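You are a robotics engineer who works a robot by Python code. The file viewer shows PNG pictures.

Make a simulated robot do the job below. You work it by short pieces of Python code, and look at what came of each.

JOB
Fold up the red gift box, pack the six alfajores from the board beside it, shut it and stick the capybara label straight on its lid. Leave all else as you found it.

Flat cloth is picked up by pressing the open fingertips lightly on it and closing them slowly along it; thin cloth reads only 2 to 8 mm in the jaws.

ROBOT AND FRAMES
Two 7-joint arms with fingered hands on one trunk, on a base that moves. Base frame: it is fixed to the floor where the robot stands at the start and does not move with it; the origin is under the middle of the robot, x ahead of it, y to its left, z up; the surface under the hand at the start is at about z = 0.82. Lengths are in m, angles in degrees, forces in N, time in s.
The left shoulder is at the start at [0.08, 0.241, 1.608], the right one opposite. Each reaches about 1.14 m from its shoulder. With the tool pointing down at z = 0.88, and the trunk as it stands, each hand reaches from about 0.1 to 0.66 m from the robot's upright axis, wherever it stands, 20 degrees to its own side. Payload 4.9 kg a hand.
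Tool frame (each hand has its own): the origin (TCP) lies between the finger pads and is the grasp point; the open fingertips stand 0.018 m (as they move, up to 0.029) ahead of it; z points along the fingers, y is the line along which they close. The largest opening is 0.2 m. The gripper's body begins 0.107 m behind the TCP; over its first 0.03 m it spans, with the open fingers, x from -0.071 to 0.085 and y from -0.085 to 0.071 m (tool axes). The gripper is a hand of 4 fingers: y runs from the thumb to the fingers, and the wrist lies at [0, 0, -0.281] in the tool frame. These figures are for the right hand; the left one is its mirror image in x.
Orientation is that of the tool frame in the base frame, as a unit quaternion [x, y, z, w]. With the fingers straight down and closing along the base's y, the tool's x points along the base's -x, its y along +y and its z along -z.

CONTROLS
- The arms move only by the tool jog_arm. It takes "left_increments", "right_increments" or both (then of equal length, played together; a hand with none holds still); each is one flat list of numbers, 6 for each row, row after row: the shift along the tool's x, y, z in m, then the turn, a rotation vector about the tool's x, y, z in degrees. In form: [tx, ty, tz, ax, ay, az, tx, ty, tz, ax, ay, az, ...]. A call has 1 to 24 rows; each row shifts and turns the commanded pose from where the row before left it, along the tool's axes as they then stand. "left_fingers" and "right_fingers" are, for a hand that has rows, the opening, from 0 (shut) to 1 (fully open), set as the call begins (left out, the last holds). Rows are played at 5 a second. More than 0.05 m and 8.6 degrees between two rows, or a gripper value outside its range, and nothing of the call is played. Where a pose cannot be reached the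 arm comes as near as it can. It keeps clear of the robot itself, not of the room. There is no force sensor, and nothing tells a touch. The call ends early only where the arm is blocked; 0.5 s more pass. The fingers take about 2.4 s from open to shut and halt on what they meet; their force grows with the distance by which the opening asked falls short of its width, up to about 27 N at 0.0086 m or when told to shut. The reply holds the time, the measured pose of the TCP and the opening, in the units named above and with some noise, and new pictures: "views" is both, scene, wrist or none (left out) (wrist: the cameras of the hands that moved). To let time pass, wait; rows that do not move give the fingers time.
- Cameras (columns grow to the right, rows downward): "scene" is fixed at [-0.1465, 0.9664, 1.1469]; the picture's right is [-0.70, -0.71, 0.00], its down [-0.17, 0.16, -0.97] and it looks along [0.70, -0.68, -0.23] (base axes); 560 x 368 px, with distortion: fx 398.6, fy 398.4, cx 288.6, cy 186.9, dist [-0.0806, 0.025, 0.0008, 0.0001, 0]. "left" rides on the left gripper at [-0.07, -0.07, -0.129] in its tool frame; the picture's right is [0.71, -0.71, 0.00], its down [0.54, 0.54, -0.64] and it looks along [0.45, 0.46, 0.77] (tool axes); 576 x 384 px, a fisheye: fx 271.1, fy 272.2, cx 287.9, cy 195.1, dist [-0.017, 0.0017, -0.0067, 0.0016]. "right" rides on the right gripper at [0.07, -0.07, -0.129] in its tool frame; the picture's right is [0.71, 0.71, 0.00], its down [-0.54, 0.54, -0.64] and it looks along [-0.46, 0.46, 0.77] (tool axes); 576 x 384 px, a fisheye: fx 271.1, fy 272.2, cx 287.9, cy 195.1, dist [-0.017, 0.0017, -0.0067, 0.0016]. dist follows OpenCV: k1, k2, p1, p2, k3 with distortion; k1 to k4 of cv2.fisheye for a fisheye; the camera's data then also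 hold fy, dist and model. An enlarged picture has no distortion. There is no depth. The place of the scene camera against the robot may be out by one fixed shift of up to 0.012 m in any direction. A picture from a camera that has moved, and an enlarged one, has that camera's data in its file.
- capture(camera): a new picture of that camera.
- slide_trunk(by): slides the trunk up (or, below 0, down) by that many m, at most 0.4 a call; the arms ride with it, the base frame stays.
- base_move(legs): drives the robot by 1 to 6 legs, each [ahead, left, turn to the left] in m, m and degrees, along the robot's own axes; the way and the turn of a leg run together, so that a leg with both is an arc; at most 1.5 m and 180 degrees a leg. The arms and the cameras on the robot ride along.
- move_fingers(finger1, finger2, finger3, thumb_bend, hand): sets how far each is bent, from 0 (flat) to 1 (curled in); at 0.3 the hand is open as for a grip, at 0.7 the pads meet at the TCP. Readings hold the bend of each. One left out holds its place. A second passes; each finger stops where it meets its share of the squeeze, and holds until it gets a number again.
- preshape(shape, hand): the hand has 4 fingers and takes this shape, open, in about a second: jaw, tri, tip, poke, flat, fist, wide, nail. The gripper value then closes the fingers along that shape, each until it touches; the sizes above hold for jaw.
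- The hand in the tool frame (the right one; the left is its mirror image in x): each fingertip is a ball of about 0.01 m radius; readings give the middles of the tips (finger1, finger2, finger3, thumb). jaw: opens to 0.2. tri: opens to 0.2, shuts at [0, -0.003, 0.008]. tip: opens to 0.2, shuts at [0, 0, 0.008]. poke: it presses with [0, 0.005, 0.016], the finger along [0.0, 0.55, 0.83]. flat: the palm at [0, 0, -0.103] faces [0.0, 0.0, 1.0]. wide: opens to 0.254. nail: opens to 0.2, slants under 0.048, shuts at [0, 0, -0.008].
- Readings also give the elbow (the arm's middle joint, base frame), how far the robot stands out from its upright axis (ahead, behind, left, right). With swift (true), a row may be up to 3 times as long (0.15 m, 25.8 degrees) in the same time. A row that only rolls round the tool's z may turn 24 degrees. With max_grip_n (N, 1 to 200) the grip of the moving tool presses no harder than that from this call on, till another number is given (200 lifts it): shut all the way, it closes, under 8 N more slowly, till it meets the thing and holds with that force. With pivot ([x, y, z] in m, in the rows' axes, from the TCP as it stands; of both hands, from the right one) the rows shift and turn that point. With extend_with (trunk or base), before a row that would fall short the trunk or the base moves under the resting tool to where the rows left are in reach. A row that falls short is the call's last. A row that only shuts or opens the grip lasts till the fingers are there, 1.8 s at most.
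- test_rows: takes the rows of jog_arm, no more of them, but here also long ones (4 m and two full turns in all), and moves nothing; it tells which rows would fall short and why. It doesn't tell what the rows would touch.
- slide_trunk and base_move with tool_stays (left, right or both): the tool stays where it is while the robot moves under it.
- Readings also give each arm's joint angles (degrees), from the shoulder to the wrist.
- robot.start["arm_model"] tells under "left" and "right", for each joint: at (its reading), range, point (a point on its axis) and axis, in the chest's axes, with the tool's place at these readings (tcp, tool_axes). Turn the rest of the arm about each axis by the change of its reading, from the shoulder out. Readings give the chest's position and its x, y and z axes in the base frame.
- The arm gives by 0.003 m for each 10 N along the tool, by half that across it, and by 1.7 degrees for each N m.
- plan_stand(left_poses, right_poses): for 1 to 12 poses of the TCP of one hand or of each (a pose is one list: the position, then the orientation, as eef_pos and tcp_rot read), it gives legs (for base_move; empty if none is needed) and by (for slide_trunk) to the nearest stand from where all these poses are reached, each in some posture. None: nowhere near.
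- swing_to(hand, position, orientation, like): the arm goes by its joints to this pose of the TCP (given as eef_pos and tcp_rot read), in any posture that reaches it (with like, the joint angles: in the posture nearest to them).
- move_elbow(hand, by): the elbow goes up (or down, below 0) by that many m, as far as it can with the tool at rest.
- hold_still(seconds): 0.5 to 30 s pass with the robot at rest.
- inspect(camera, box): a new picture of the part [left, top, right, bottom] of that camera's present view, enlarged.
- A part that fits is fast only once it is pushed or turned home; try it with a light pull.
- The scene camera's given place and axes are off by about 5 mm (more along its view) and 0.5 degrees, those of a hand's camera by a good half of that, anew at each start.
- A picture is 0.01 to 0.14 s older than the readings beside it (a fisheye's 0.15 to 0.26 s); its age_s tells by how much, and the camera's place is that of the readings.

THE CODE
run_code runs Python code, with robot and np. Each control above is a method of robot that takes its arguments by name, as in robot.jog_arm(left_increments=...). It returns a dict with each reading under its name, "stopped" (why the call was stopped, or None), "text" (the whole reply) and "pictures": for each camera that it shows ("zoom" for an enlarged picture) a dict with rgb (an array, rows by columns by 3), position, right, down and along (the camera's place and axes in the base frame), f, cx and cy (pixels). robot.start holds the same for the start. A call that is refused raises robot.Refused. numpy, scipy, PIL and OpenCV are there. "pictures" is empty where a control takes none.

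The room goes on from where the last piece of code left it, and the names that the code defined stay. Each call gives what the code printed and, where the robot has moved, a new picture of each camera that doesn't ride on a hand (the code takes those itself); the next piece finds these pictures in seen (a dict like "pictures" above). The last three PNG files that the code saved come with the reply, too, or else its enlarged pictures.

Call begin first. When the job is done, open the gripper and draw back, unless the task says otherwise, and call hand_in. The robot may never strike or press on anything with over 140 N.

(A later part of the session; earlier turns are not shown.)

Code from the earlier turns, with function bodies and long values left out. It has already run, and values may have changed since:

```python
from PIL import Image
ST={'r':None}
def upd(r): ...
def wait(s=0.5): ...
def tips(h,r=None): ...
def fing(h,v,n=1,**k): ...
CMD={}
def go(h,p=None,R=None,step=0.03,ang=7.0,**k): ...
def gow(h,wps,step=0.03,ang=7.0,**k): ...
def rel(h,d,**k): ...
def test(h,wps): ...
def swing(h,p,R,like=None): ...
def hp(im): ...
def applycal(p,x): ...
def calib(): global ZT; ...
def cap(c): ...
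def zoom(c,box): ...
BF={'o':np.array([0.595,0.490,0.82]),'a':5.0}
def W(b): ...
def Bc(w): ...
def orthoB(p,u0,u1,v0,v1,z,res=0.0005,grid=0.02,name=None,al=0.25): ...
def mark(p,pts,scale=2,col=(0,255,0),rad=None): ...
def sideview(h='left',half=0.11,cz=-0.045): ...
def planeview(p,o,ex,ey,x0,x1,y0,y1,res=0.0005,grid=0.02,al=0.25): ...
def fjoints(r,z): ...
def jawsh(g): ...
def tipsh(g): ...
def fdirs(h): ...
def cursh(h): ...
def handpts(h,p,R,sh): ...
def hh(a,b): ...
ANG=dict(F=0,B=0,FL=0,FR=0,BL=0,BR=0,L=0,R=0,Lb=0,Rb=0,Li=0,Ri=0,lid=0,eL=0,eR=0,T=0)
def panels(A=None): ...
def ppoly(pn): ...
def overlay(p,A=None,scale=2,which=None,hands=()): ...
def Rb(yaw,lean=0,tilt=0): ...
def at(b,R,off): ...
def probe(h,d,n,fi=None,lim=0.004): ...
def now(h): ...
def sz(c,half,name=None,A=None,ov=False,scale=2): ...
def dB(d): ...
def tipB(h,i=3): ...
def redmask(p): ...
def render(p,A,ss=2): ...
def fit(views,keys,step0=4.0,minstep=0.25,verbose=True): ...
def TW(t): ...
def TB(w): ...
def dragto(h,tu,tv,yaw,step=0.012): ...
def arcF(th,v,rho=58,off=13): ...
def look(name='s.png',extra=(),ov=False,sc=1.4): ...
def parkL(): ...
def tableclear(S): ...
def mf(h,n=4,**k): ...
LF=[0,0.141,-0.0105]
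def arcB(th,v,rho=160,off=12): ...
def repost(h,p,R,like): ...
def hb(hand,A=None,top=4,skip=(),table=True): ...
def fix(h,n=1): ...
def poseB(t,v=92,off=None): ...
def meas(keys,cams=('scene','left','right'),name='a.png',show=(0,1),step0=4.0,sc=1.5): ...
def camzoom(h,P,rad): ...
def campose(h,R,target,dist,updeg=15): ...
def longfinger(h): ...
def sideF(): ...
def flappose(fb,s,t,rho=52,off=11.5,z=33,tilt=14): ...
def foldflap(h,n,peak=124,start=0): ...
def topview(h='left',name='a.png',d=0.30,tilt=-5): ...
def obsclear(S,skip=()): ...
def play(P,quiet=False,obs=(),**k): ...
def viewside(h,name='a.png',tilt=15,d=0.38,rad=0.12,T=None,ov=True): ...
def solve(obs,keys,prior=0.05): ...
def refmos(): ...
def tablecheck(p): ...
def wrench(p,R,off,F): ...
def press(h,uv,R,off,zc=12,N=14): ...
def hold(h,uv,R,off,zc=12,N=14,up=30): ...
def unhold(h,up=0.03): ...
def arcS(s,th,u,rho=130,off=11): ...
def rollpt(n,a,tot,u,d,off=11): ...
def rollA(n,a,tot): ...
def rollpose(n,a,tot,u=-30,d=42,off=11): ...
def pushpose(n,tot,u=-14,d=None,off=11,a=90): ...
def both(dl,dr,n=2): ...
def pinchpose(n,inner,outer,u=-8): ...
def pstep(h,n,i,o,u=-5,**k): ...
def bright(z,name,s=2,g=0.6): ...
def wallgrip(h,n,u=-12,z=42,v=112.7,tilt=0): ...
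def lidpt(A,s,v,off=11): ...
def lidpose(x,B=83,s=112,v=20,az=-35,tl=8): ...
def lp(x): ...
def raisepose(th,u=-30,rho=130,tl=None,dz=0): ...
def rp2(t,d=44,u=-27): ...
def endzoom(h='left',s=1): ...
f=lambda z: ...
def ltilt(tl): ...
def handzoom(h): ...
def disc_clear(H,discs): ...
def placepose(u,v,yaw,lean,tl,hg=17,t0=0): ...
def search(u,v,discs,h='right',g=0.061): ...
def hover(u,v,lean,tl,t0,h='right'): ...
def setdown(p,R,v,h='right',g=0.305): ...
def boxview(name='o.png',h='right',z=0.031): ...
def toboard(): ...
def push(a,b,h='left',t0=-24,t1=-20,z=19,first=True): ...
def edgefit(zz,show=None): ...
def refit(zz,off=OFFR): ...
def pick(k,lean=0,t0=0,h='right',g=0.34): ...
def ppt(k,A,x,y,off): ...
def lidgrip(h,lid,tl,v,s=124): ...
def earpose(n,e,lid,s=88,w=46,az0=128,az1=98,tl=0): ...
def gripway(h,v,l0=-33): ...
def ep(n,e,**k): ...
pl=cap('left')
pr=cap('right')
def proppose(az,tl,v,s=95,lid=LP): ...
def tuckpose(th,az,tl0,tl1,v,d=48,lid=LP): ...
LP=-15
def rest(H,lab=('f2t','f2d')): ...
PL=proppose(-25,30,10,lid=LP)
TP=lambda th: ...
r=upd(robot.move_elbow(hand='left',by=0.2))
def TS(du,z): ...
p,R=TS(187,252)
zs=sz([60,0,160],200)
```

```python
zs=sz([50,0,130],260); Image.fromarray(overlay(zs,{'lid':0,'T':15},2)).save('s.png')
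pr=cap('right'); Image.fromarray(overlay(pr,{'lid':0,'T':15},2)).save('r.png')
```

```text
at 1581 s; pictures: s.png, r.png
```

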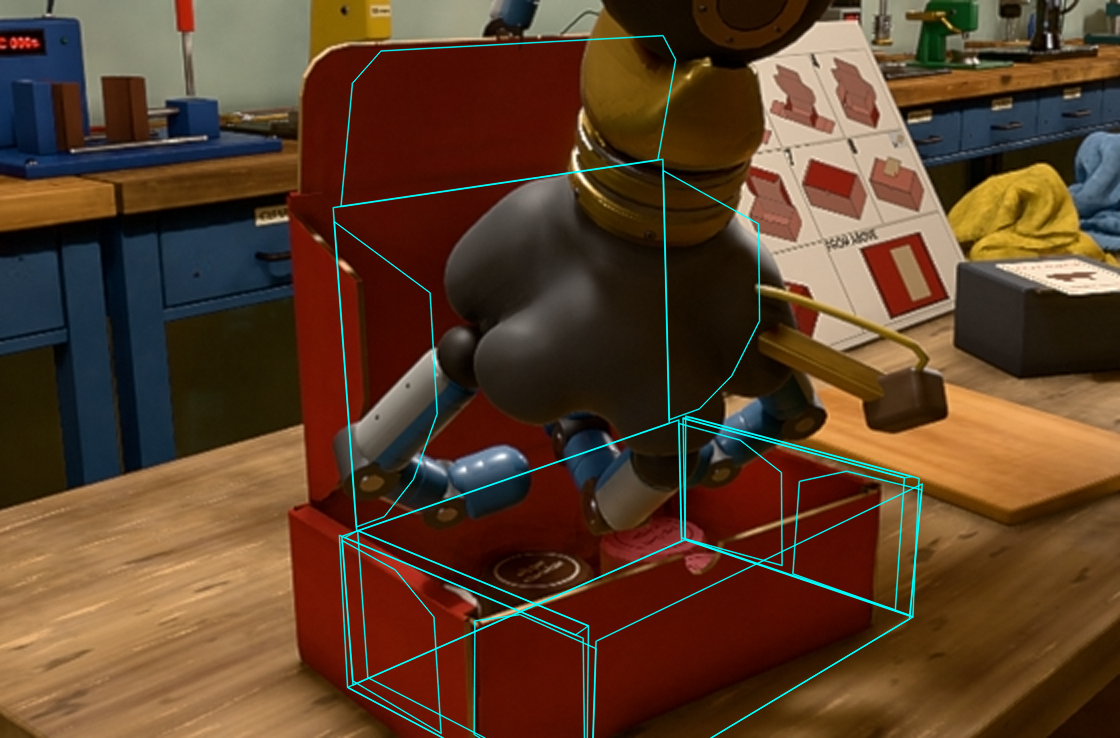

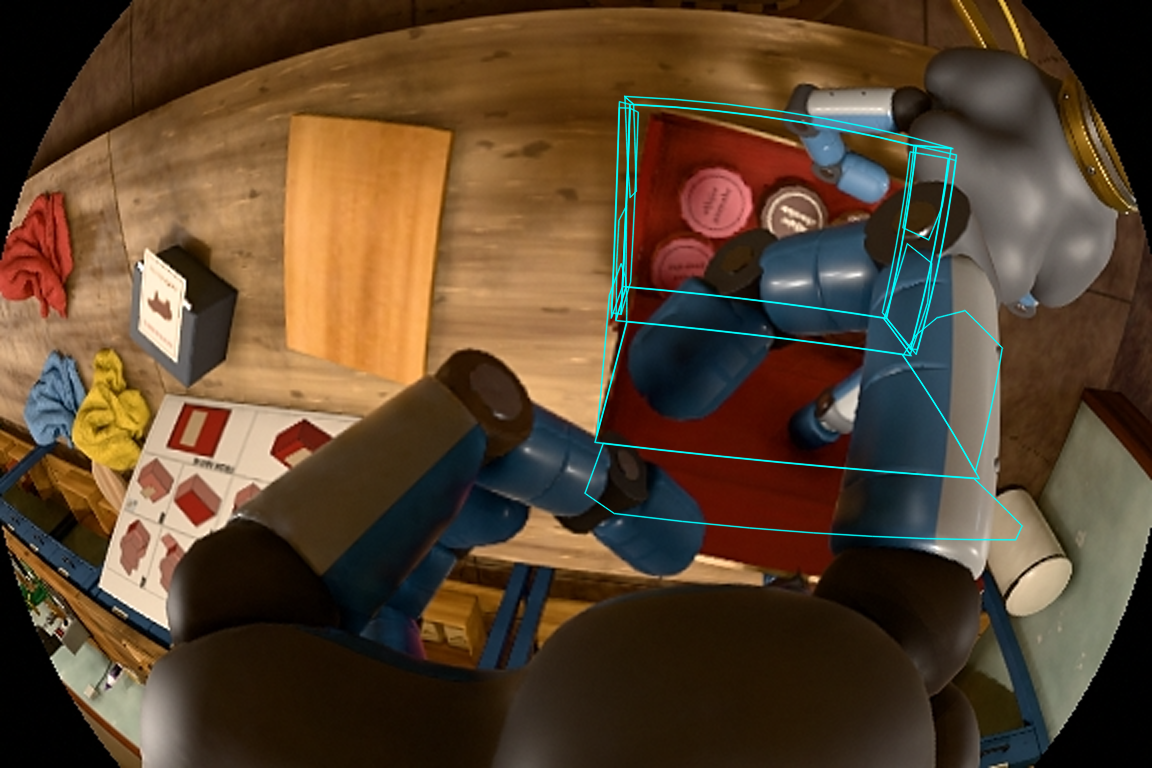

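```python
ANG.update(lid=0,T=15)
tL=tips('left')[1].copy(); tR=tips('right')[1].copy()
obs=[(zs,2,'lid',(291,105),(290,195)),(zs,2,'eL',(262,169),(355,273)),(zs,2,'F',(-147,113),(476,624)),(zs,2,'F',(-147,-113),(881,489)),(zs,2,'L',(76.5,190),(291,512)),(zs,2,'floor',(76.5,116),(299,660)),(zs,2,'floor',(-76,-116),(872,622)),(zs,2,'T',(352,95),(310,62)),(pr,2,'F',(-147,-113),(654,110))]
solve(obs,['u','v','a','lid','T','eL'])
print(np.round(Bc(tL)*1000,1),np.round(Bc(tR)*1000,1),TB(BF['o']))
Image.fromarray(overlay(zs,None,2)).save('s.png')
print(hb(now('left'),None,4),hb(now('right'),None,2))
```

```text
box [0.3443 0.535  0.82  ] yaw -4.46 {'lid': -1.1, 'T': 15.0, 'eL': 88.5} res [-5, 1, 0, 3, 5, 0, 0, 1, -2, -5, -1, -5, 3, 3, 1, -2, 3, 2]
[ 63.4  11.1 170. ] [ 78.2  -2.5 260.3] [-247.4445   66.9793    0.    ]
[(7, 'lid', 'f2t'), (26, 'Lb', 'f3d'), (26, 'Li', 'f3d'), (27, 'F', 'f1d')] [(-7, 'T', 'f2d'), (31, 'lid', 'f2t')]
at 1581 s; pictures: s.png
```

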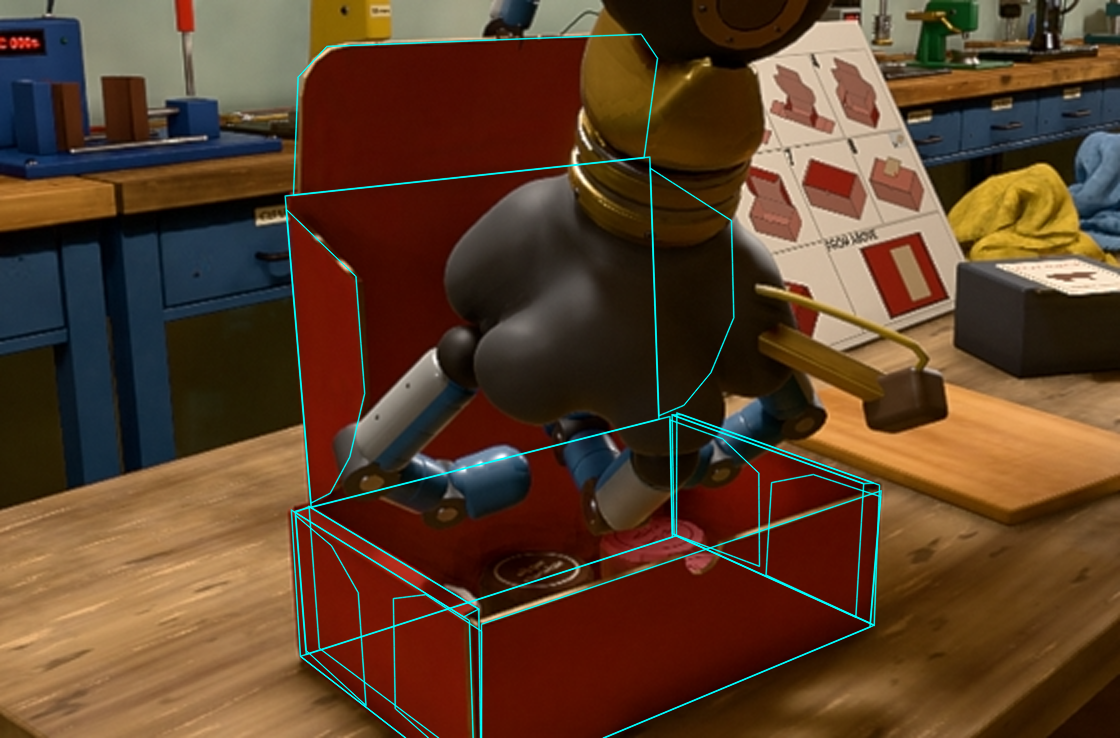

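```python
rel('right',dB([38,6,0]),step=0.01,allow='all',quiet=True)
LP=4
PL=proppose(-18,33,4,s=125,lid=LP); HL=handpts('left',*PL,'long')
TP=lambda th:tuckpose(th,35,-20,-10,4,d=54,lid=LP)
for th in (0,35,60,75): H=handpts('right',*TP(th),'long'); print(th,hh(H,HL),hb(rest(HL),{'lid':LP,'T':th},2))
print(test('left',[PL])[:200]); print(test('right',[TP(t) for t in (0,40,80)])[:200])
```

```text
0 (49, 'f2t', 'f2d') [(29, 'T', 'f2m'), (29, 'lid', 'f2m')]
35 (34, 'f2t', 'f2d') [(22, 'T', 'f2m'), (29, 'lid', 'f2m')]
60 (18, 'f2t', 'f2m') [(9, 'T', 'f2m'), (29, 'lid', 'f2m')]
75 (6, 'f2t', 'f2m') [(-1, 'T', 'f2m'), (29, 'lid', 'f2m')]
every row is in reach
left fingertips at the last pose, as now bent (base frame): [[0.271, 0.556, 0.965], [0.406, 0.537, 1.015], [0.296, 0.618, 0.964], [0.305, 0.578, 0.991]]
every row is in reach
right fingertips at the last pose, as now bent (base frame): [[0.233, 0.497, 1.113], [0.364, 0.534, 1.056], [0.268, 0.439, 1.114], [0.281, 0.486, 1.117]]
at 1583 s; pictures: scene
```

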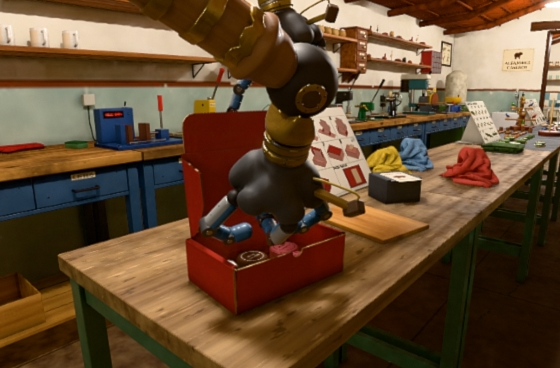

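```python
zs=sz([30,0,130],260); Image.fromarray(overlay(zs,None,2)).save('s.png')
pr=cap('right'); Image.fromarray(overlay(pr,None,2)).save('r.png')
pl=cap('left'); Image.fromarray(overlay(pl,None,2)).save('l.png')
print(np.round(Bc(tips('left'))*1000,1),np.round(Bc(tips('right')[1])*1000,1))
```

```text
[[-71.1  18.9 121.4]
 [ 68.4  13.2 165.4]
 [-51.8  84.5 121.6]
 [-37.4  45.3 147.8]] [118.    1.2 258.3]
at 1583 s; pictures: s.png, r.png, l.png
```

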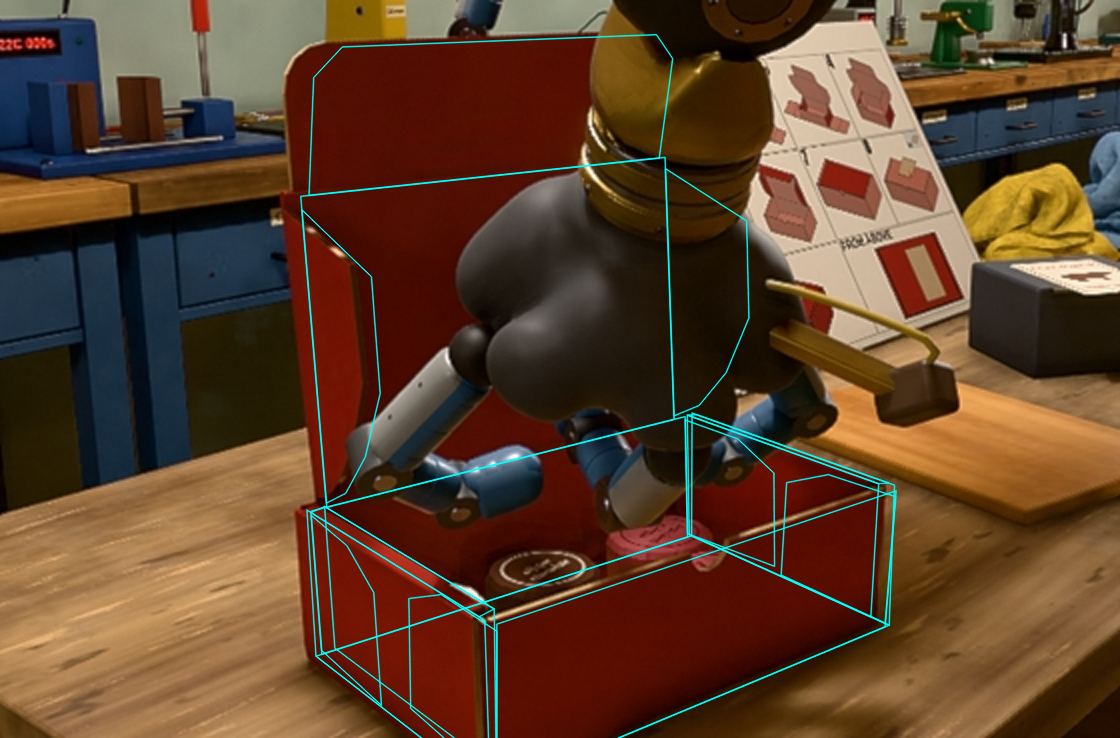

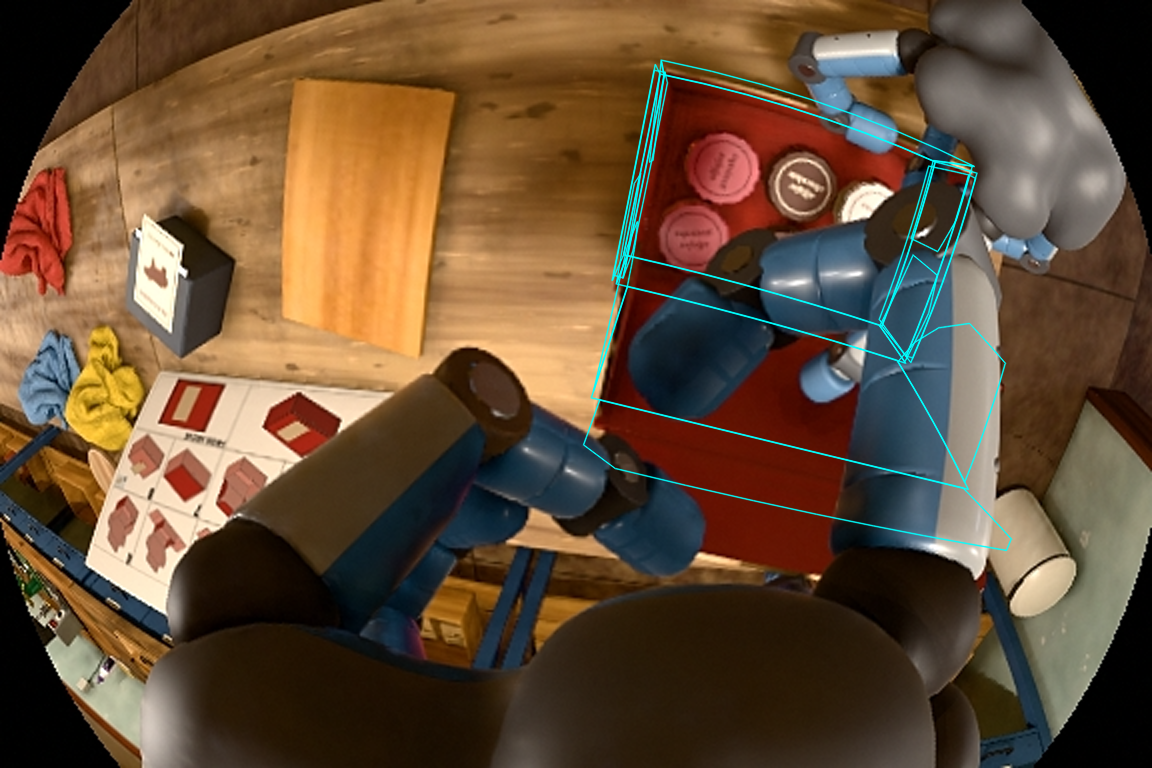

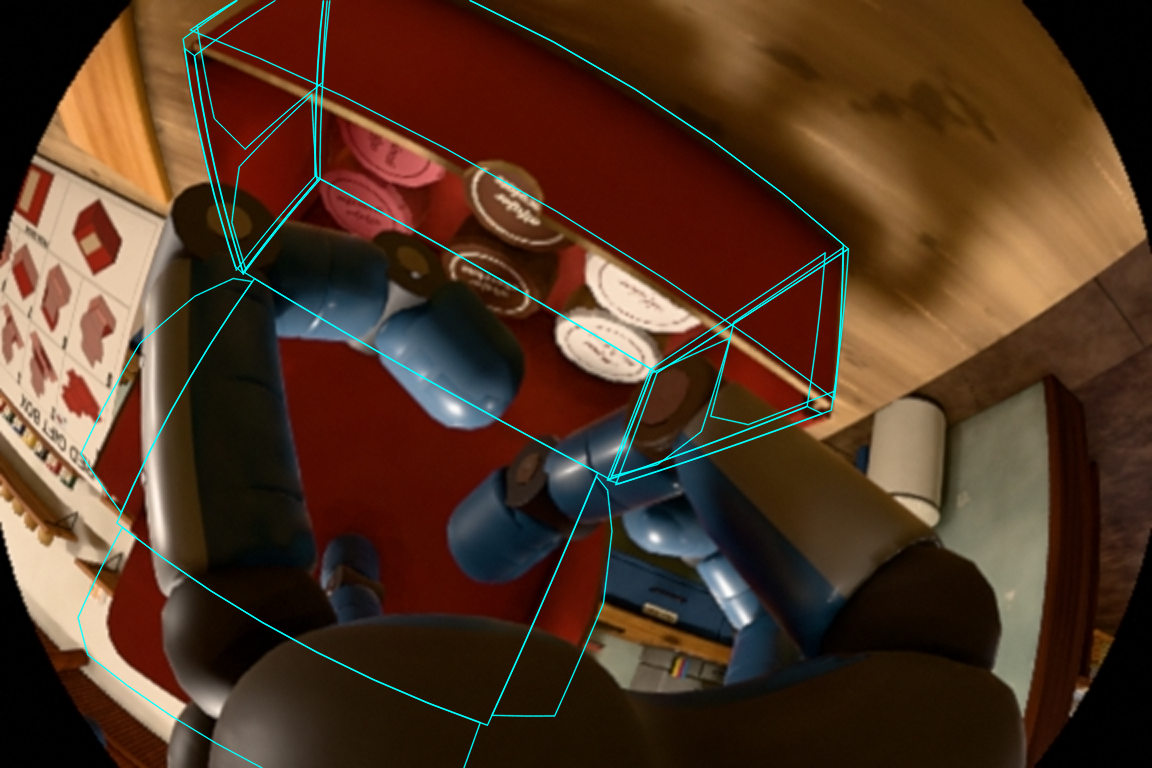

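```python
a=sz([30,0,130],260)['rgb'].astype(int); T=[]
for i in range(4): wait(.5); T.append(np.array(ST['r']['left_fingertips'])[1])
zs=sz([30,0,130],260); print(np.abs(zs['rgb'].astype(int)-a).mean(),np.round(np.array(T)*1000,1))
Image.fromarray(overlay(zs,None,2,which=['none'])).save('s.png')
z2=sz([80,105,90],50); bright(z2,'a.png')
```

```text
1.3259001161440185 [[  0.3 138.9  -9. ]
 [  0.3 138.9  -9. ]
 [  0.3 138.9  -9. ]
 [  0.3 138.9  -9. ]]
at 1585 s; pictures: scene, s.png, a.png
```

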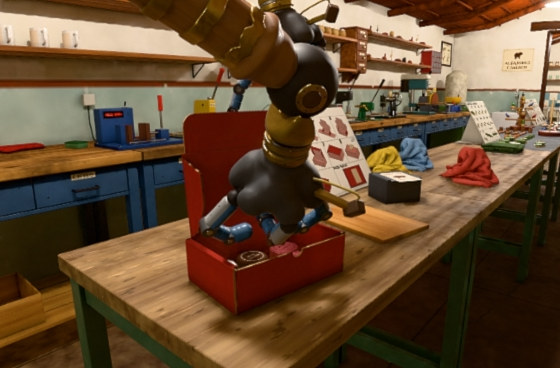

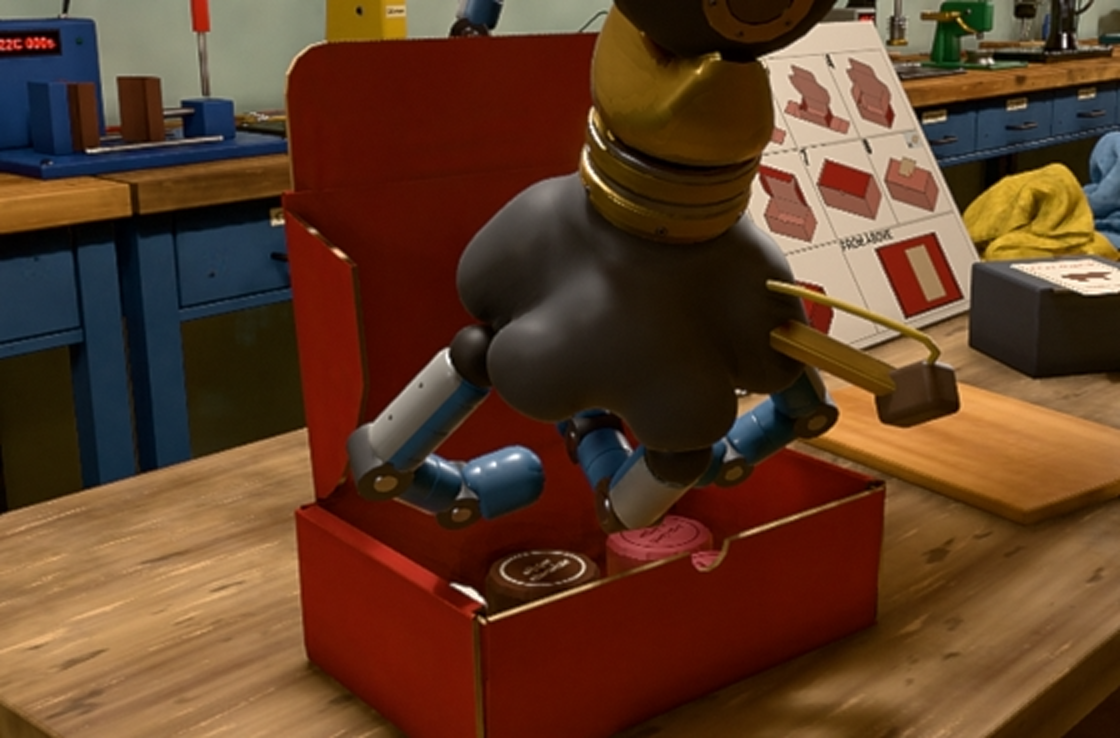

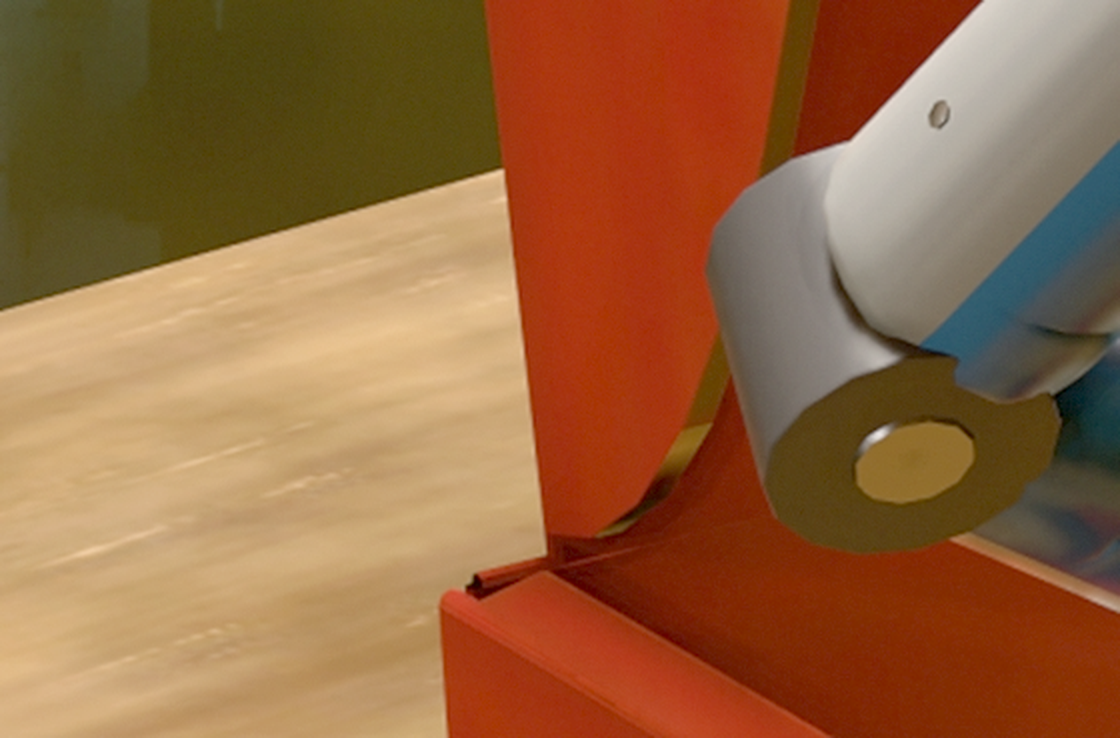

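```python
rel('right',[0,0,0.09],allow='all',quiet=True)
rel('left',dB([-25,0,10]),allow='all',quiet=True); rel('left',dB([-10,30,70]),allow='all',quiet=True)
go('left',W([-0.02,0.33,0.25]),Rb(-60,0,0),quiet=True)
upd(robot.preshape(shape='jaw',hand='left')); 
go('right',W([-0.03,-0.03,0.38]),Rb(45,0,10),quiet=True); upd(robot.preshape(shape='jaw',hand='right')); wait(1.5)
pr=cap('right'); zs=sz([30,0,130],260)
ANG.update(lid=-4,T=8)
Image.fromarray(overlay(pr,None,2)).save('r.png'); Image.fromarray(overlay(zs,None,2)).save('s.png')
```

```text
at 1597 s; pictures: scene, r.png, s.png
```

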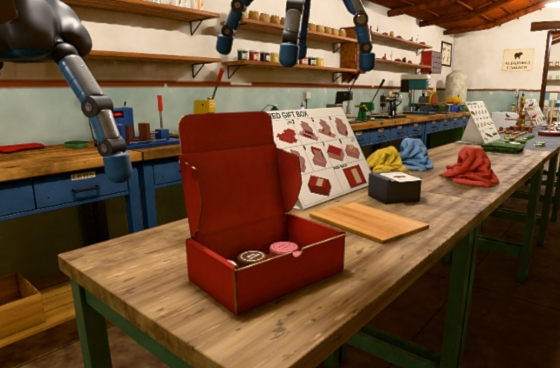

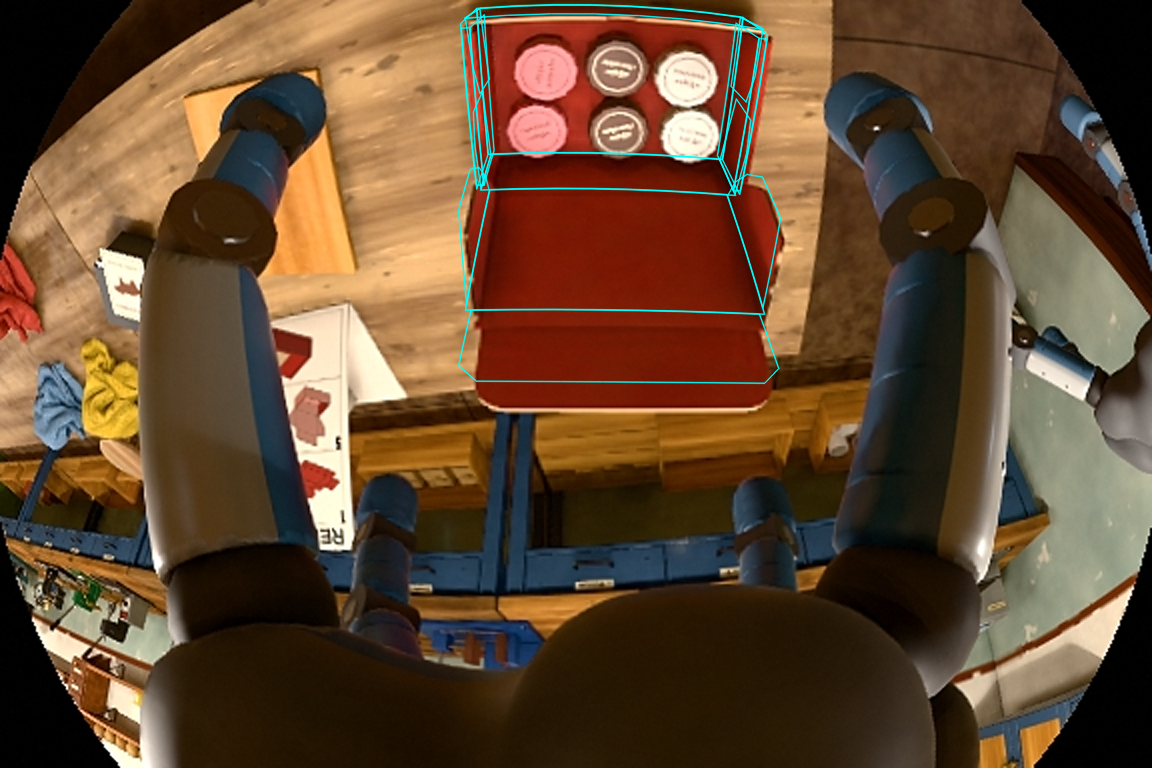

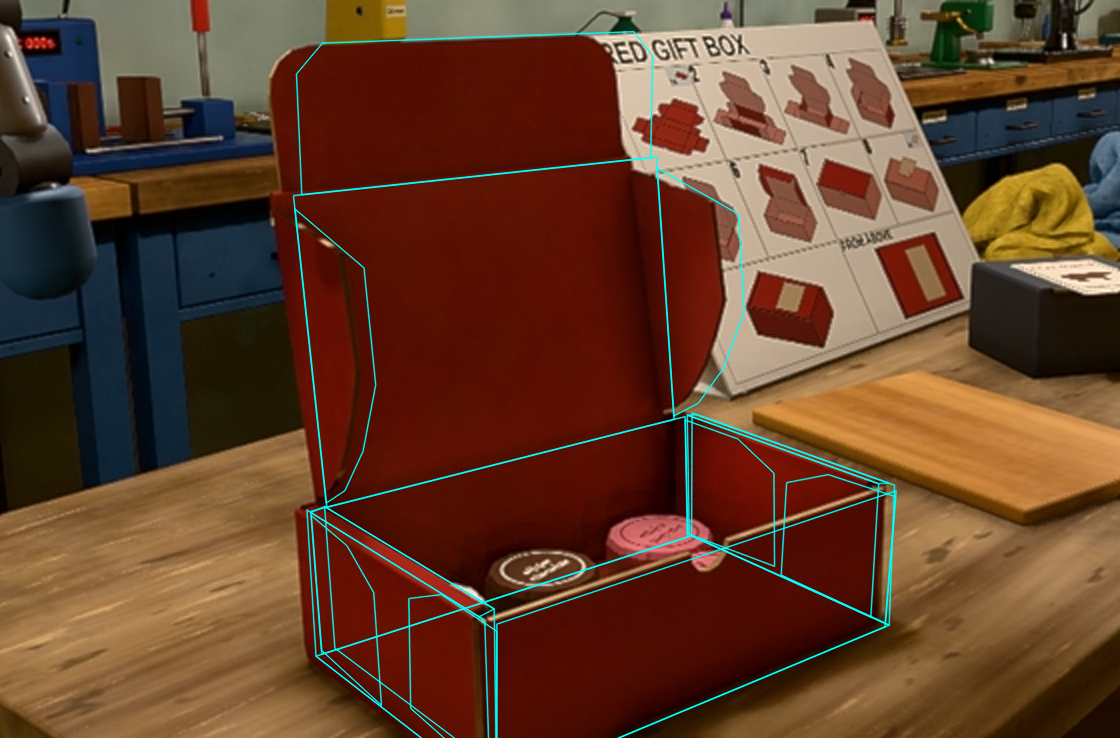

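```python
obs=[(zs,2,'lid',(291,105),(274,195)),(zs,2,'lid',(291,-105),(629,158)),(zs,2,'eL',(262,169),(345,258)),(zs,2,'eL',(212,169),(360,378)),(zs,2,'eR',(262,-169),(714,203)),(zs,2,'eR',(212,-169),(724,300)),(zs,2,'F',(-147,113),(486,620)),(zs,2,'F',(-147,-113),(885,486)),(zs,2,'L',(76.5,190),(297,511)),(zs,2,'floor',(-76,-116),(877,622)),(zs,2,'T',(352,95),(281,59)),
(pr,2,'F',(-147,-113),(470,25)),(pr,2,'F',(-147,113),(768,37)),(pr,2,'T',(352,95),(765,404)),(pr,2,'T',(352,-95),(481,402)),(pr,2,'lid',(291,105),(767,329)),(pr,2,'lid',(291,-105),(473,325))]
solve(obs,['u','v','a','lid','T','eL','eR','B'])
def tuckstate(th,psi,d=46):
    """tuck angle th; the line hinge->pin leans back by psi (world)"""
    t=np.radians(th); off=np.degrees(np.arctan2(d*np.sin(t),145+d*np.cos(t))); return {'lid':-(psi+off)+(90-ANG['B']),'T':th}
def tuckgrip(th,psi,d=46,v=0,lag=0.25):
    A=tuckstate(th,psi,d); wdir=th+A['lid']-(90-ANG['B'])   # tuck direction, forward of vertical
    tl=wdir*(1-lag) if wdir>0 else wdir; R=Rb(45,0,tl)
    return at(ppt('T',A,291+d,v,0),R,[0,0,0.005]),R
psi0=(90-ANG['B'])-ANG['lid']-ANG['T']*46/191; print('psi0',psi0)
TS_=[(ANG['T'],psi0),(12,psi0-4),(25,psi0-5),(45,psi0-4),(70,psi0-3),(92,psi0-2)]
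for th,ps in TS_:
    p,R=tuckgrip(th,ps); A=tuckstate(th,ps); print(th,round(A['lid'],1),np.round(Bc(p)*1000),hb(handpts('right',p,R,jawsh(0.003)),A,3))
print(test('right',[tuckgrip(*x) for x in TS_])[:300])
```

```text
box [0.3497 0.5371 0.82  ] yaw -3.89 {'lid': -4.3, 'T': 0.0, 'eL': 89.6, 'eR': 89.8, 'B': 85.5} res [-2, 0, 3, -2, 0, 0, -1, -4, 1, 3, 0, 2, 1, 1, -2, 2, -3, -5, 1, 0, -6, -1, -3, 0, -3, -3, 1, -4, -3, -2, -4, -1, 0, 1]
psi0 8.796864794163293
0.0205538414535269 -4.3 [111.  -0. 266.] [(-4, 'T', 'f1t'), (32, 'lid', 'f2t'), (95, 'eL', 'f1d')]
12 -3.2 [ 96.   0. 267.] [(-4, 'T', 'f3t'), (32, 'lid', 'f2t'), (95, 'eL', 'f1d')]
25 -5.3 [ 92.   0. 264.] [(-4, 'T', 'f2t'), (31, 'lid', 'f3t'), (94, 'eL', 'f1d')]
45 -10.7 [ 94.  -0. 257.] [(-4, 'T', 'f3t'), (31, 'lid', 'f2t'), (90, 'eL', 'f1d')]
70 -16.4 [ 94.  -0. 242.] [(-5, 'T', 'f2t'), (30, 'lid', 'f3t'), (77, 'eL', 'f1m')]
92 -20.1 [ 95.  -0. 225.] [(-5, 'T', 'f3t'), (29, 'lid', 'f2t'), (67, 'eR', 'f4m')]
every row is in reach
right fingertips at the last pose, as now bent (base frame): [[0.405, 0.609, 0.981], [0.503, 0.603, 1.101], [0.493, 0.448, 1.1], [0.395, 0.455, 0.98]]
at 1597 s; pictures: scene
```

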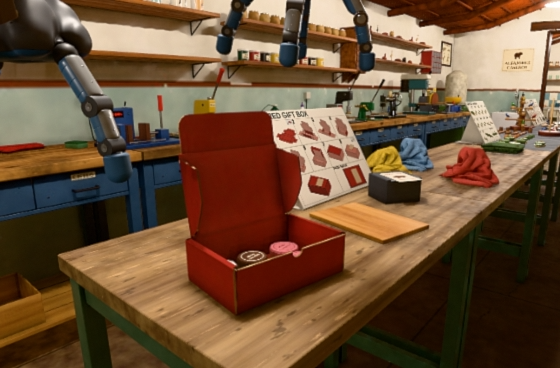

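```python
D_=38
def tg(th,psi,tl,d=D_,up=0):
    A=tuckstate(th,psi,d); R=Rb(45,0,tl); return at(ppt('T',A,291+d+up,0,0)+[0,2.5,0],R,[0,0,0.005]),R
fing('right',0.3,6,max_grip_n=200); wait(.5)
gow('right',[tg(0,8.8,-6,up=85),tg(0,8.8,-8,up=45),tg(0,8.8,-8)],step=0.02,quiet=True); fix('right')
fing('right',0.0,3,max_grip_n=24); wait(.5); print(np.round(Bc(tips('right'))*1000,1).tolist(),ST['r']['right_finger_gap'])
gow('right',[tg(2,4,15),tg(8,1,38),tg(16,1,42)],step=0.004,ang=3,allow='all')
print(np.round(Bc(tips('right'))*1000,1).tolist())
zs=sz([70,0,170],220); Image.fromarray(overlay(zs,tuckstate(16,1,D_),2)).save('s.png')
```

```text
right fixed [ 1.2  0.5 -0.5] deg 0.3
[[103.7, 11.3, 252.2], [119.2, 11.5, 249.5], [119.0, -3.6, 251.0], [102.7, -3.2, 252.8]] 0.0069
right at [0.4315 0.5358 1.0761] err mm [ 1.5  1.7 -1.7] deg 0.5
[[80.3, 10.6, 245.4], [93.6, 12.0, 256.6], [92.3, -3.1, 257.4], [80.4, -2.7, 246.2]]
at 1614 s; pictures: scene, s.png
```

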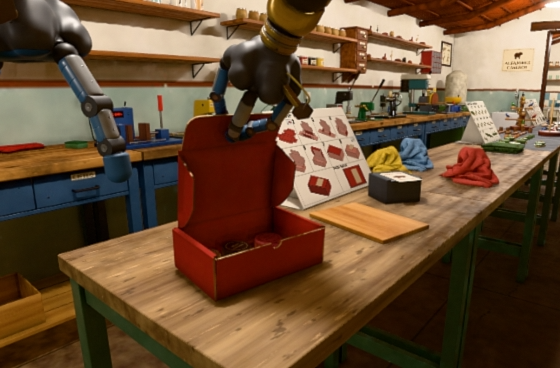

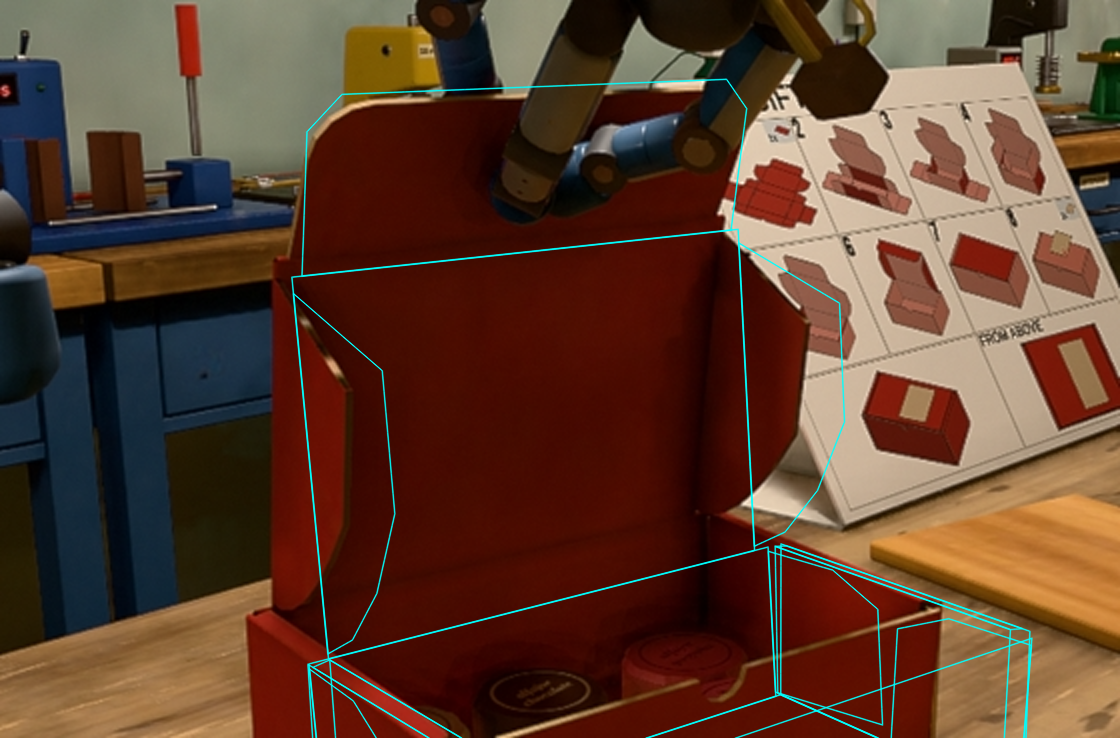

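```python
p,R=tg(0,8.8,-5); go('right',p+dB([35,0,0]),R,step=0.006,ang=4,allow='all'); wait(.5)
print(np.round(Bc(tips('right'))*1000,1).tolist())
BF['o']=BF['o']+dB([42,0,0]); ANG.update(T=3)
go('left',W([-0.07,0.22,0.22]),Rb(-45,-90,10),quiet=True); wait(.6)
pl=cap('left'); zs=sz([30,0,130],260)
Image.fromarray(overlay(pl,None,2)).save('l.png'); Image.fromarray(overlay(zs,None,2)).save('s.png')
```

```text
right at [0.4943 0.5302 1.0777] err mm [ 0.8  0.4 -0.4] deg 0.5
[[135.9, 9.5, 251.4], [152.2, 10.8, 250.7], [152.5, -5.5, 249.4], [136.4, -4.1, 251.4]]
at 1619 s; pictures: scene, l.png, s.png
```

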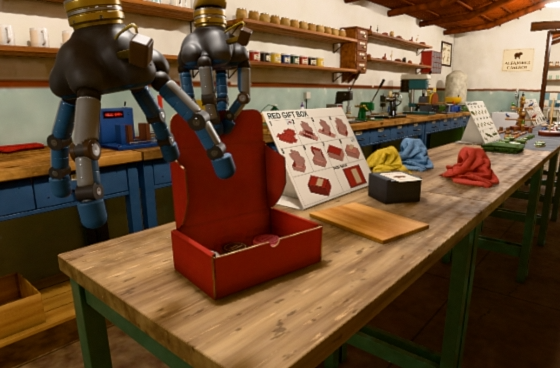

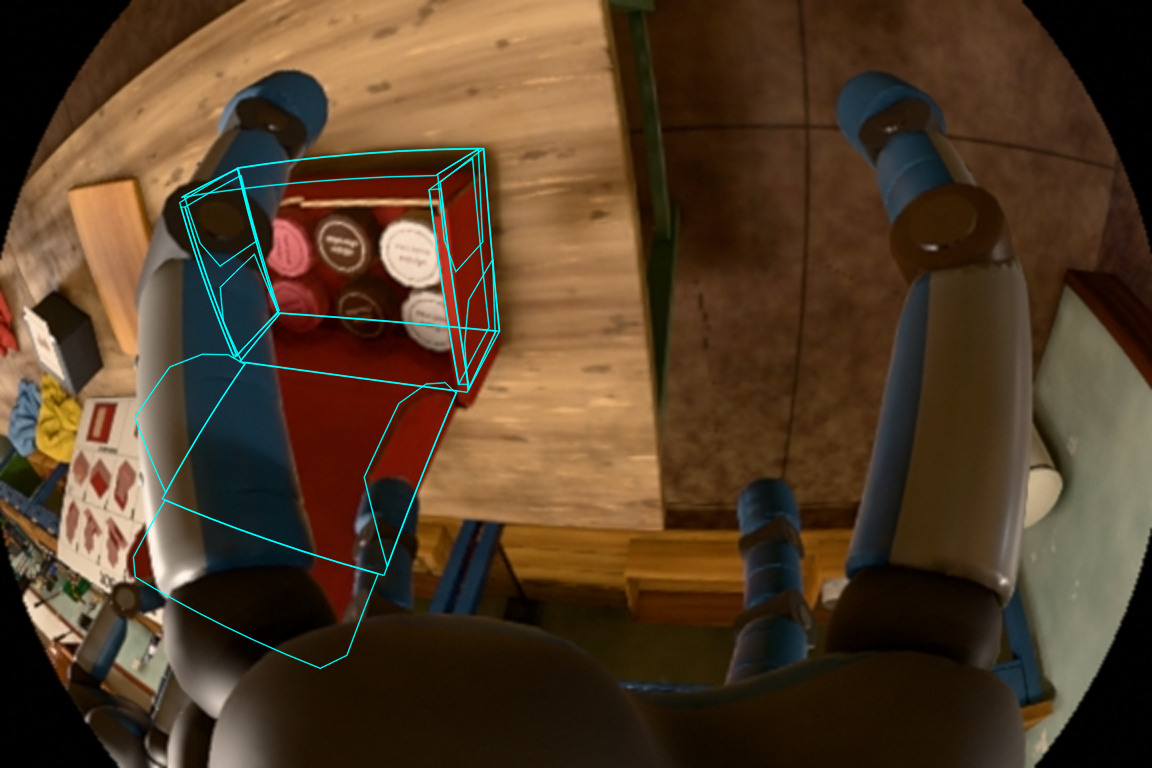

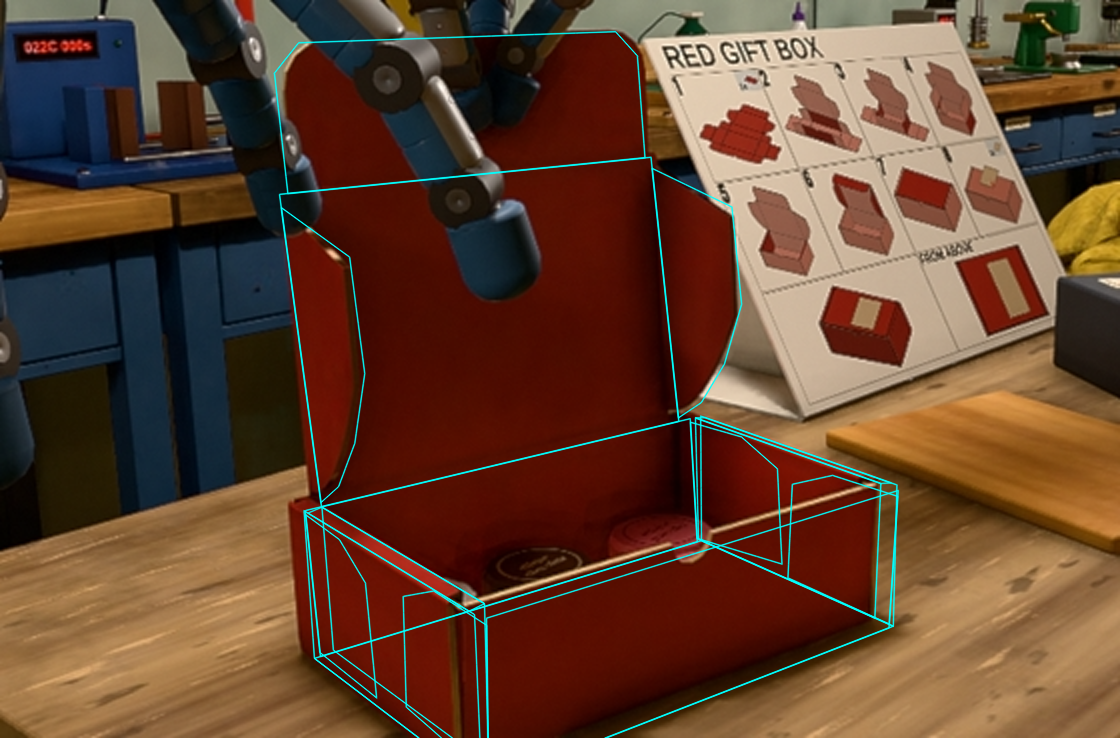

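```python
obs=[(zs,2,'eL',(262,169),(349,264)),(zs,2,'eR',(262,-169),(733,211)),(zs,2,'lid',(291,-105),(654,154)),(zs,2,'F',(-147,113),(464,603)),(zs,2,'F',(-147,-113),(877,485)),(zs,2,'L',(76.5,190),(290,503)),(zs,2,'floor',(-76,-116),(872,617)),(pl,2,'F',(-147,113),(438,204)),(pl,2,'L',(76.5,190),(469,405))]
solve(obs,['u','v','a','lid','B'])
print(np.round(Bc(tips('right'))*1000,1).tolist())
DISCS=[(43,66),(43,4),(43,-66),(-13,59),(-19,0),(-14,-59)]
def wg(u,z,lean,tl,v=112.5): R=Rb(-45,lean,tl); return at([u,v,z],R,[0,0,0.004]),R
for u in (-45,-35):
  for lean,tl in ((0,15),(0,25),(-30,25),(-45,30)):
    p,R=wg(u,48,lean,tl); H=handpts('left',p,R,jawsh(0.04)); H2=handpts('left',p,R,jawsh(0.012))
    print(u,lean,tl,hb(H,None,3,skip=('FL','BL')),hb(H2,None,1,skip=('FL','BL','L','Li','Lb')),disc_clear(H,DISCS),hh(H,now('right')))
```

```text
box [0.4065 0.5328 0.82  ] yaw -4.37 {'lid': -5.7, 'B': 90.6} res [0, -1, 0, 1, 0, 0, 0, 2, -1, -2, -1, -5, 2, 0, 0, -3, 1, 3]
[[78.9, 10.7, 251.3], [95.1, 12.2, 250.6], [95.6, -4.2, 249.4], [79.5, -2.9, 251.3]]
-45 0 15 [(-12, 'F', 'f1d'), (6, 'L', 'f3t'), (6, 'Li', 'f2t')] [(-10, 'F', 'f1m')] (np.float64(9.2), 'f2t') (100, 'wrist', 'cam')
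-45 0 25 [(-13, 'F', 'f1d'), (6, 'L', 'f3t'), (6, 'Li', 'f2t')] [(-12, 'F', 'f1m')] (np.float64(12.8), 'f2t') (139, 'palm', 'f1d')
-45 -30 25 [(-13, 'F', 'f1d'), (4, 'L', 'f4t'), (5, 'Li', 'f2d')] [(-12, 'F', 'f1m')] (np.float64(16.1), 'f2t') (144, 'palm', 'f1m')
-45 -45 30 [(-14, 'F', 'f1d'), (1, 'L', 'f4t'), (3, 'Li', 'f2d')] [(-12, 'F', 'f1m')] (np.float64(19.2), 'f2t') (153, 'f2p', 'f1d')
-35 0 15 [(-11, 'F', 'f1m'), (6, 'L', 'f3t'), (6, 'Li', 'f2t')] [(-7, 'F', 'f1m')] (np.float64(8.7), 'f2t') (94, 'wrist', 'cam')
-35 0 25 [(-11, 'F', 'f1m'), (6, 'L', 'f3t'), (6, 'Li', 'f2t')] [(-9, 'F', 'f1m')] (np.float64(12.4), 'f2t') (131, 'palm', 'f1d')
-35 -30 25 [(-11, 'F', 'f1m'), (4, 'L', 'f4t'), (5, 'Li', 'f2d')] [(-9, 'F', 'f1m')] (np.float64(15.6), 'f1t') (137, 'palm', 'f1d')
-35 -45 30 [(-10, 'F', 'f1m'), (1, 'L', 'f4t'), (3, 'Li', 'f2d')] [(-8, 'F', 'f1m')] (np.float64(17.5), 'f1t') (147, 'f2p', 'f1d')
at 1619 s; pictures: none, as the robot has not moved
```

```python
def fg(v,z,lean,tl): R=Rb(-45,lean,tl); u=-75-z*np.cos(np.radians(ANG['F'])); return at([u,v,z],R,[0,0,0.004]),R
for v,lean,tl in ((40,-90,15),(45,-60,20),(35,-70,22)):
    p,R=fg(v,50,lean,tl); H=handpts('left',p,R,jawsh(0.04))
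    print(v,lean,tl,hb(H,None,3,skip=('FL','BL')),disc_clear(H,DISCS),hh(H,now('right')),hh(H,handpts('right',*tg(92,6,55),jawsh(0.005))))
p,R=fg(35,50,-70,22)
fing('left',0.2,8,max_grip_n=200); wait(.5)
gow('left',[(p+dB([-10,30,90]),R),(p+dB([0,0,40]),R)],quiet=True); fix('left')
go('left',p,R,step=0.01,quiet=True)
fing('left',0.0,3,max_grip_n=24); wait(.5); print(np.round(Bc(tips('left'))*1000,1).tolist(),ST['r']['left_finger_gap'])
zs=sz([0,0,100],230,'s.png',ov=True)
```

```text
40 -90 15 [(1, 'Lb', 'f3m'), (1, 'Li', 'f3m'), (7, 'L', 'f3m')] (np.float64(6.9), 'f3d') (77, 'wrist', 'cam') (-11, 'palm', 'cam')
45 -60 20 [(-1, 'Lb', 'f3m'), (-1, 'Li', 'f3m'), (4, 'L', 'f3m')] (np.float64(9.4), 'f3t') (118, 'wrist', 'cam') (-1, 'palm', 'cam')
35 -70 22 [(1, 'Lb', 'f3m'), (1, 'Li', 'f3m'), (7, 'L', 'f3m')] (np.float64(7.2), 'f3d') (116, 'wrist', 'cam') (-4, 'palm', 'cam')
left fixed [-0.5  2.   0.3] deg 0.4
Traceback (most recent call last):
  File "code199", line 8, in <module>
    go('left',p,R,step=0.01,quiet=True)
    ~~^^^^^^^^^^^^^^^^^^^^^^^^^^^^^^^^^
  File "code7", line 44, in go
    return play({h:path_rows(p0,R0,[(p0 if p is None else p,R0 if R is None else R)],step,ang)},**k)
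  File "code73", line 23, in play
    return _play3(P,quiet,**k)
  File "code52", line 12, in play
    if c[0]<min(2,c0[0]-1): raise RuntimeError('%s would touch the box: %s'%(h,c))
                            ^^^^^^^^^^^^^^^^^^^^^^^^^^^^^^^^^^^^^^^^^^^^^^^^^^^^^^
RuntimeError: left would touch the box: (1, 'Lb', 'f3m')
at 1627 s; pictures: scene
```

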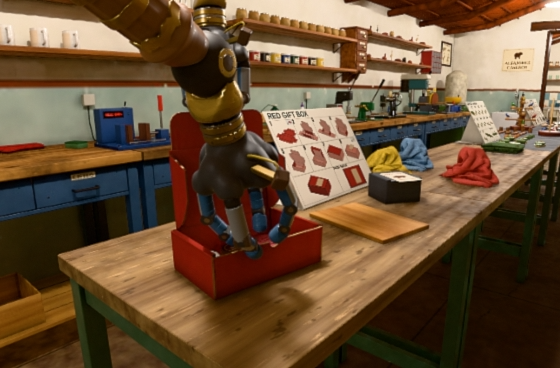

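```python
out=[]
for v,z,lean,tl in ((30,55,-70,22),(25,55,-70,28),(30,56,-55,28),(20,56,-75,33)):
    p,R=fg(v,z,lean,tl); H=handpts('left',p,R,jawsh(0.04)); H2=handpts('left',p,R,jawsh(0.005))
    print(v,z,lean,tl,hb(H,None,2,skip=('FL','BL')),[hh(H2,handpts('right',*tg(92,ps,t),jawsh(0.005))) for ps,t in ((6,50),(15,42),(22,38))],[hh(H2,handpts('right',*tg(16,ps,t),jawsh(0.005))) for ps,t in ((8,36),(15,30))])
print(test('right',[tg(0,20,-18),tg(16,20,25),tg(92,22,38)])[:100])
```

```text
30 55 -70 22 [(8, 'Lb', 'f3m'), (8, 'Li', 'f3m')] [(-2, 'palm', 'cam'), (21, 'palm', 'cam'), (30, 'palm', 'cam')] [(58, 'wrist', 'cam'), (69, 'wrist', 'cam')]
25 55 -70 28 [(6, 'Lb', 'f3m'), (6, 'Li', 'f3m')] [(7, 'palm', 'cam'), (30, 'palm', 'cam'), (39, 'palm', 'cam')] [(72, 'palm', 'cam'), (89, 'palm', 'cam')]
30 56 -55 28 [(7, 'F', 'f4t'), (10, 'Lb', 'f3m')] [(10, 'palm', 'cam'), (29, 'palm', 'cam'), (41, 'palm', 'cam')] [(72, 'palm', 'cam'), (90, 'palm', 'cam')]
20 56 -75 33 [(6, 'Lb', 'f3p'), (6, 'Li', 'f3p')] [(15, 'palm', 'cam'), (35, 'palm', 'cam'), (45, 'palm', 'cam')] [(77, 'palm', 'cam'), (95, 'palm', 'cam')]
every row is in reach
right fingertips at the last pose, as now bent (base frame): [[0.533, 0.533, 1
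at 1627 s; pictures: scene
```

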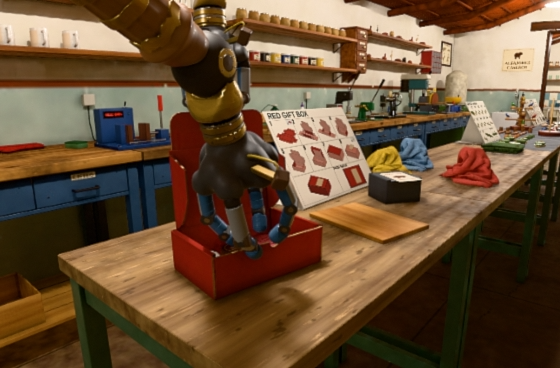

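```python
p,R=fg(30,54,-70,25)
go('left',p+dB([0,0,30]),R,quiet=True); go('left',p,R,step=0.01,quiet=True); fix('left')
fing('left',0.0,3,max_grip_n=24); wait(.5); print(np.round(Bc(tips('left'))*1000,1).tolist(),ST['r']['left_finger_gap'])
both([-70,0,0],[-70,0,0],n=14); BF['o']=BF['o']+dB([-70,0,0])
go('left',CMD['left'][0]+[0,0,-0.003],None,allow='all',chk=False)
print(np.round(Bc(tips('left'))*1000,1).tolist()); print(np.round(Bc(tips('right'))*1000,1).tolist())
zs=sz([20,0,130],250,'s.png',ov=True)
```

```text
left fixed [-2.8  0.2 -0.3] deg 0.5
[[-86.1, 20.9, 53.5], [-69.5, 22.2, 55.6], [-68.9, 36.4, 49.6], [-85.6, 35.7, 47.1]] 0.007
left at [0.2589 0.5752 0.8762] err mm [-2.1 -0.4  1.6] deg 0.4
[[-87.2, 21.9, 51.2], [-71.2, 20.7, 54.7], [-70.7, 36.5, 47.4], [-86.9, 35.2, 45.8]]
[[79.1, 10.6, 251.7], [95.2, 12.2, 250.6], [94.4, -2.5, 251.2], [78.7, -1.5, 252.2]]
at 1637 s; pictures: scene, s.png
```

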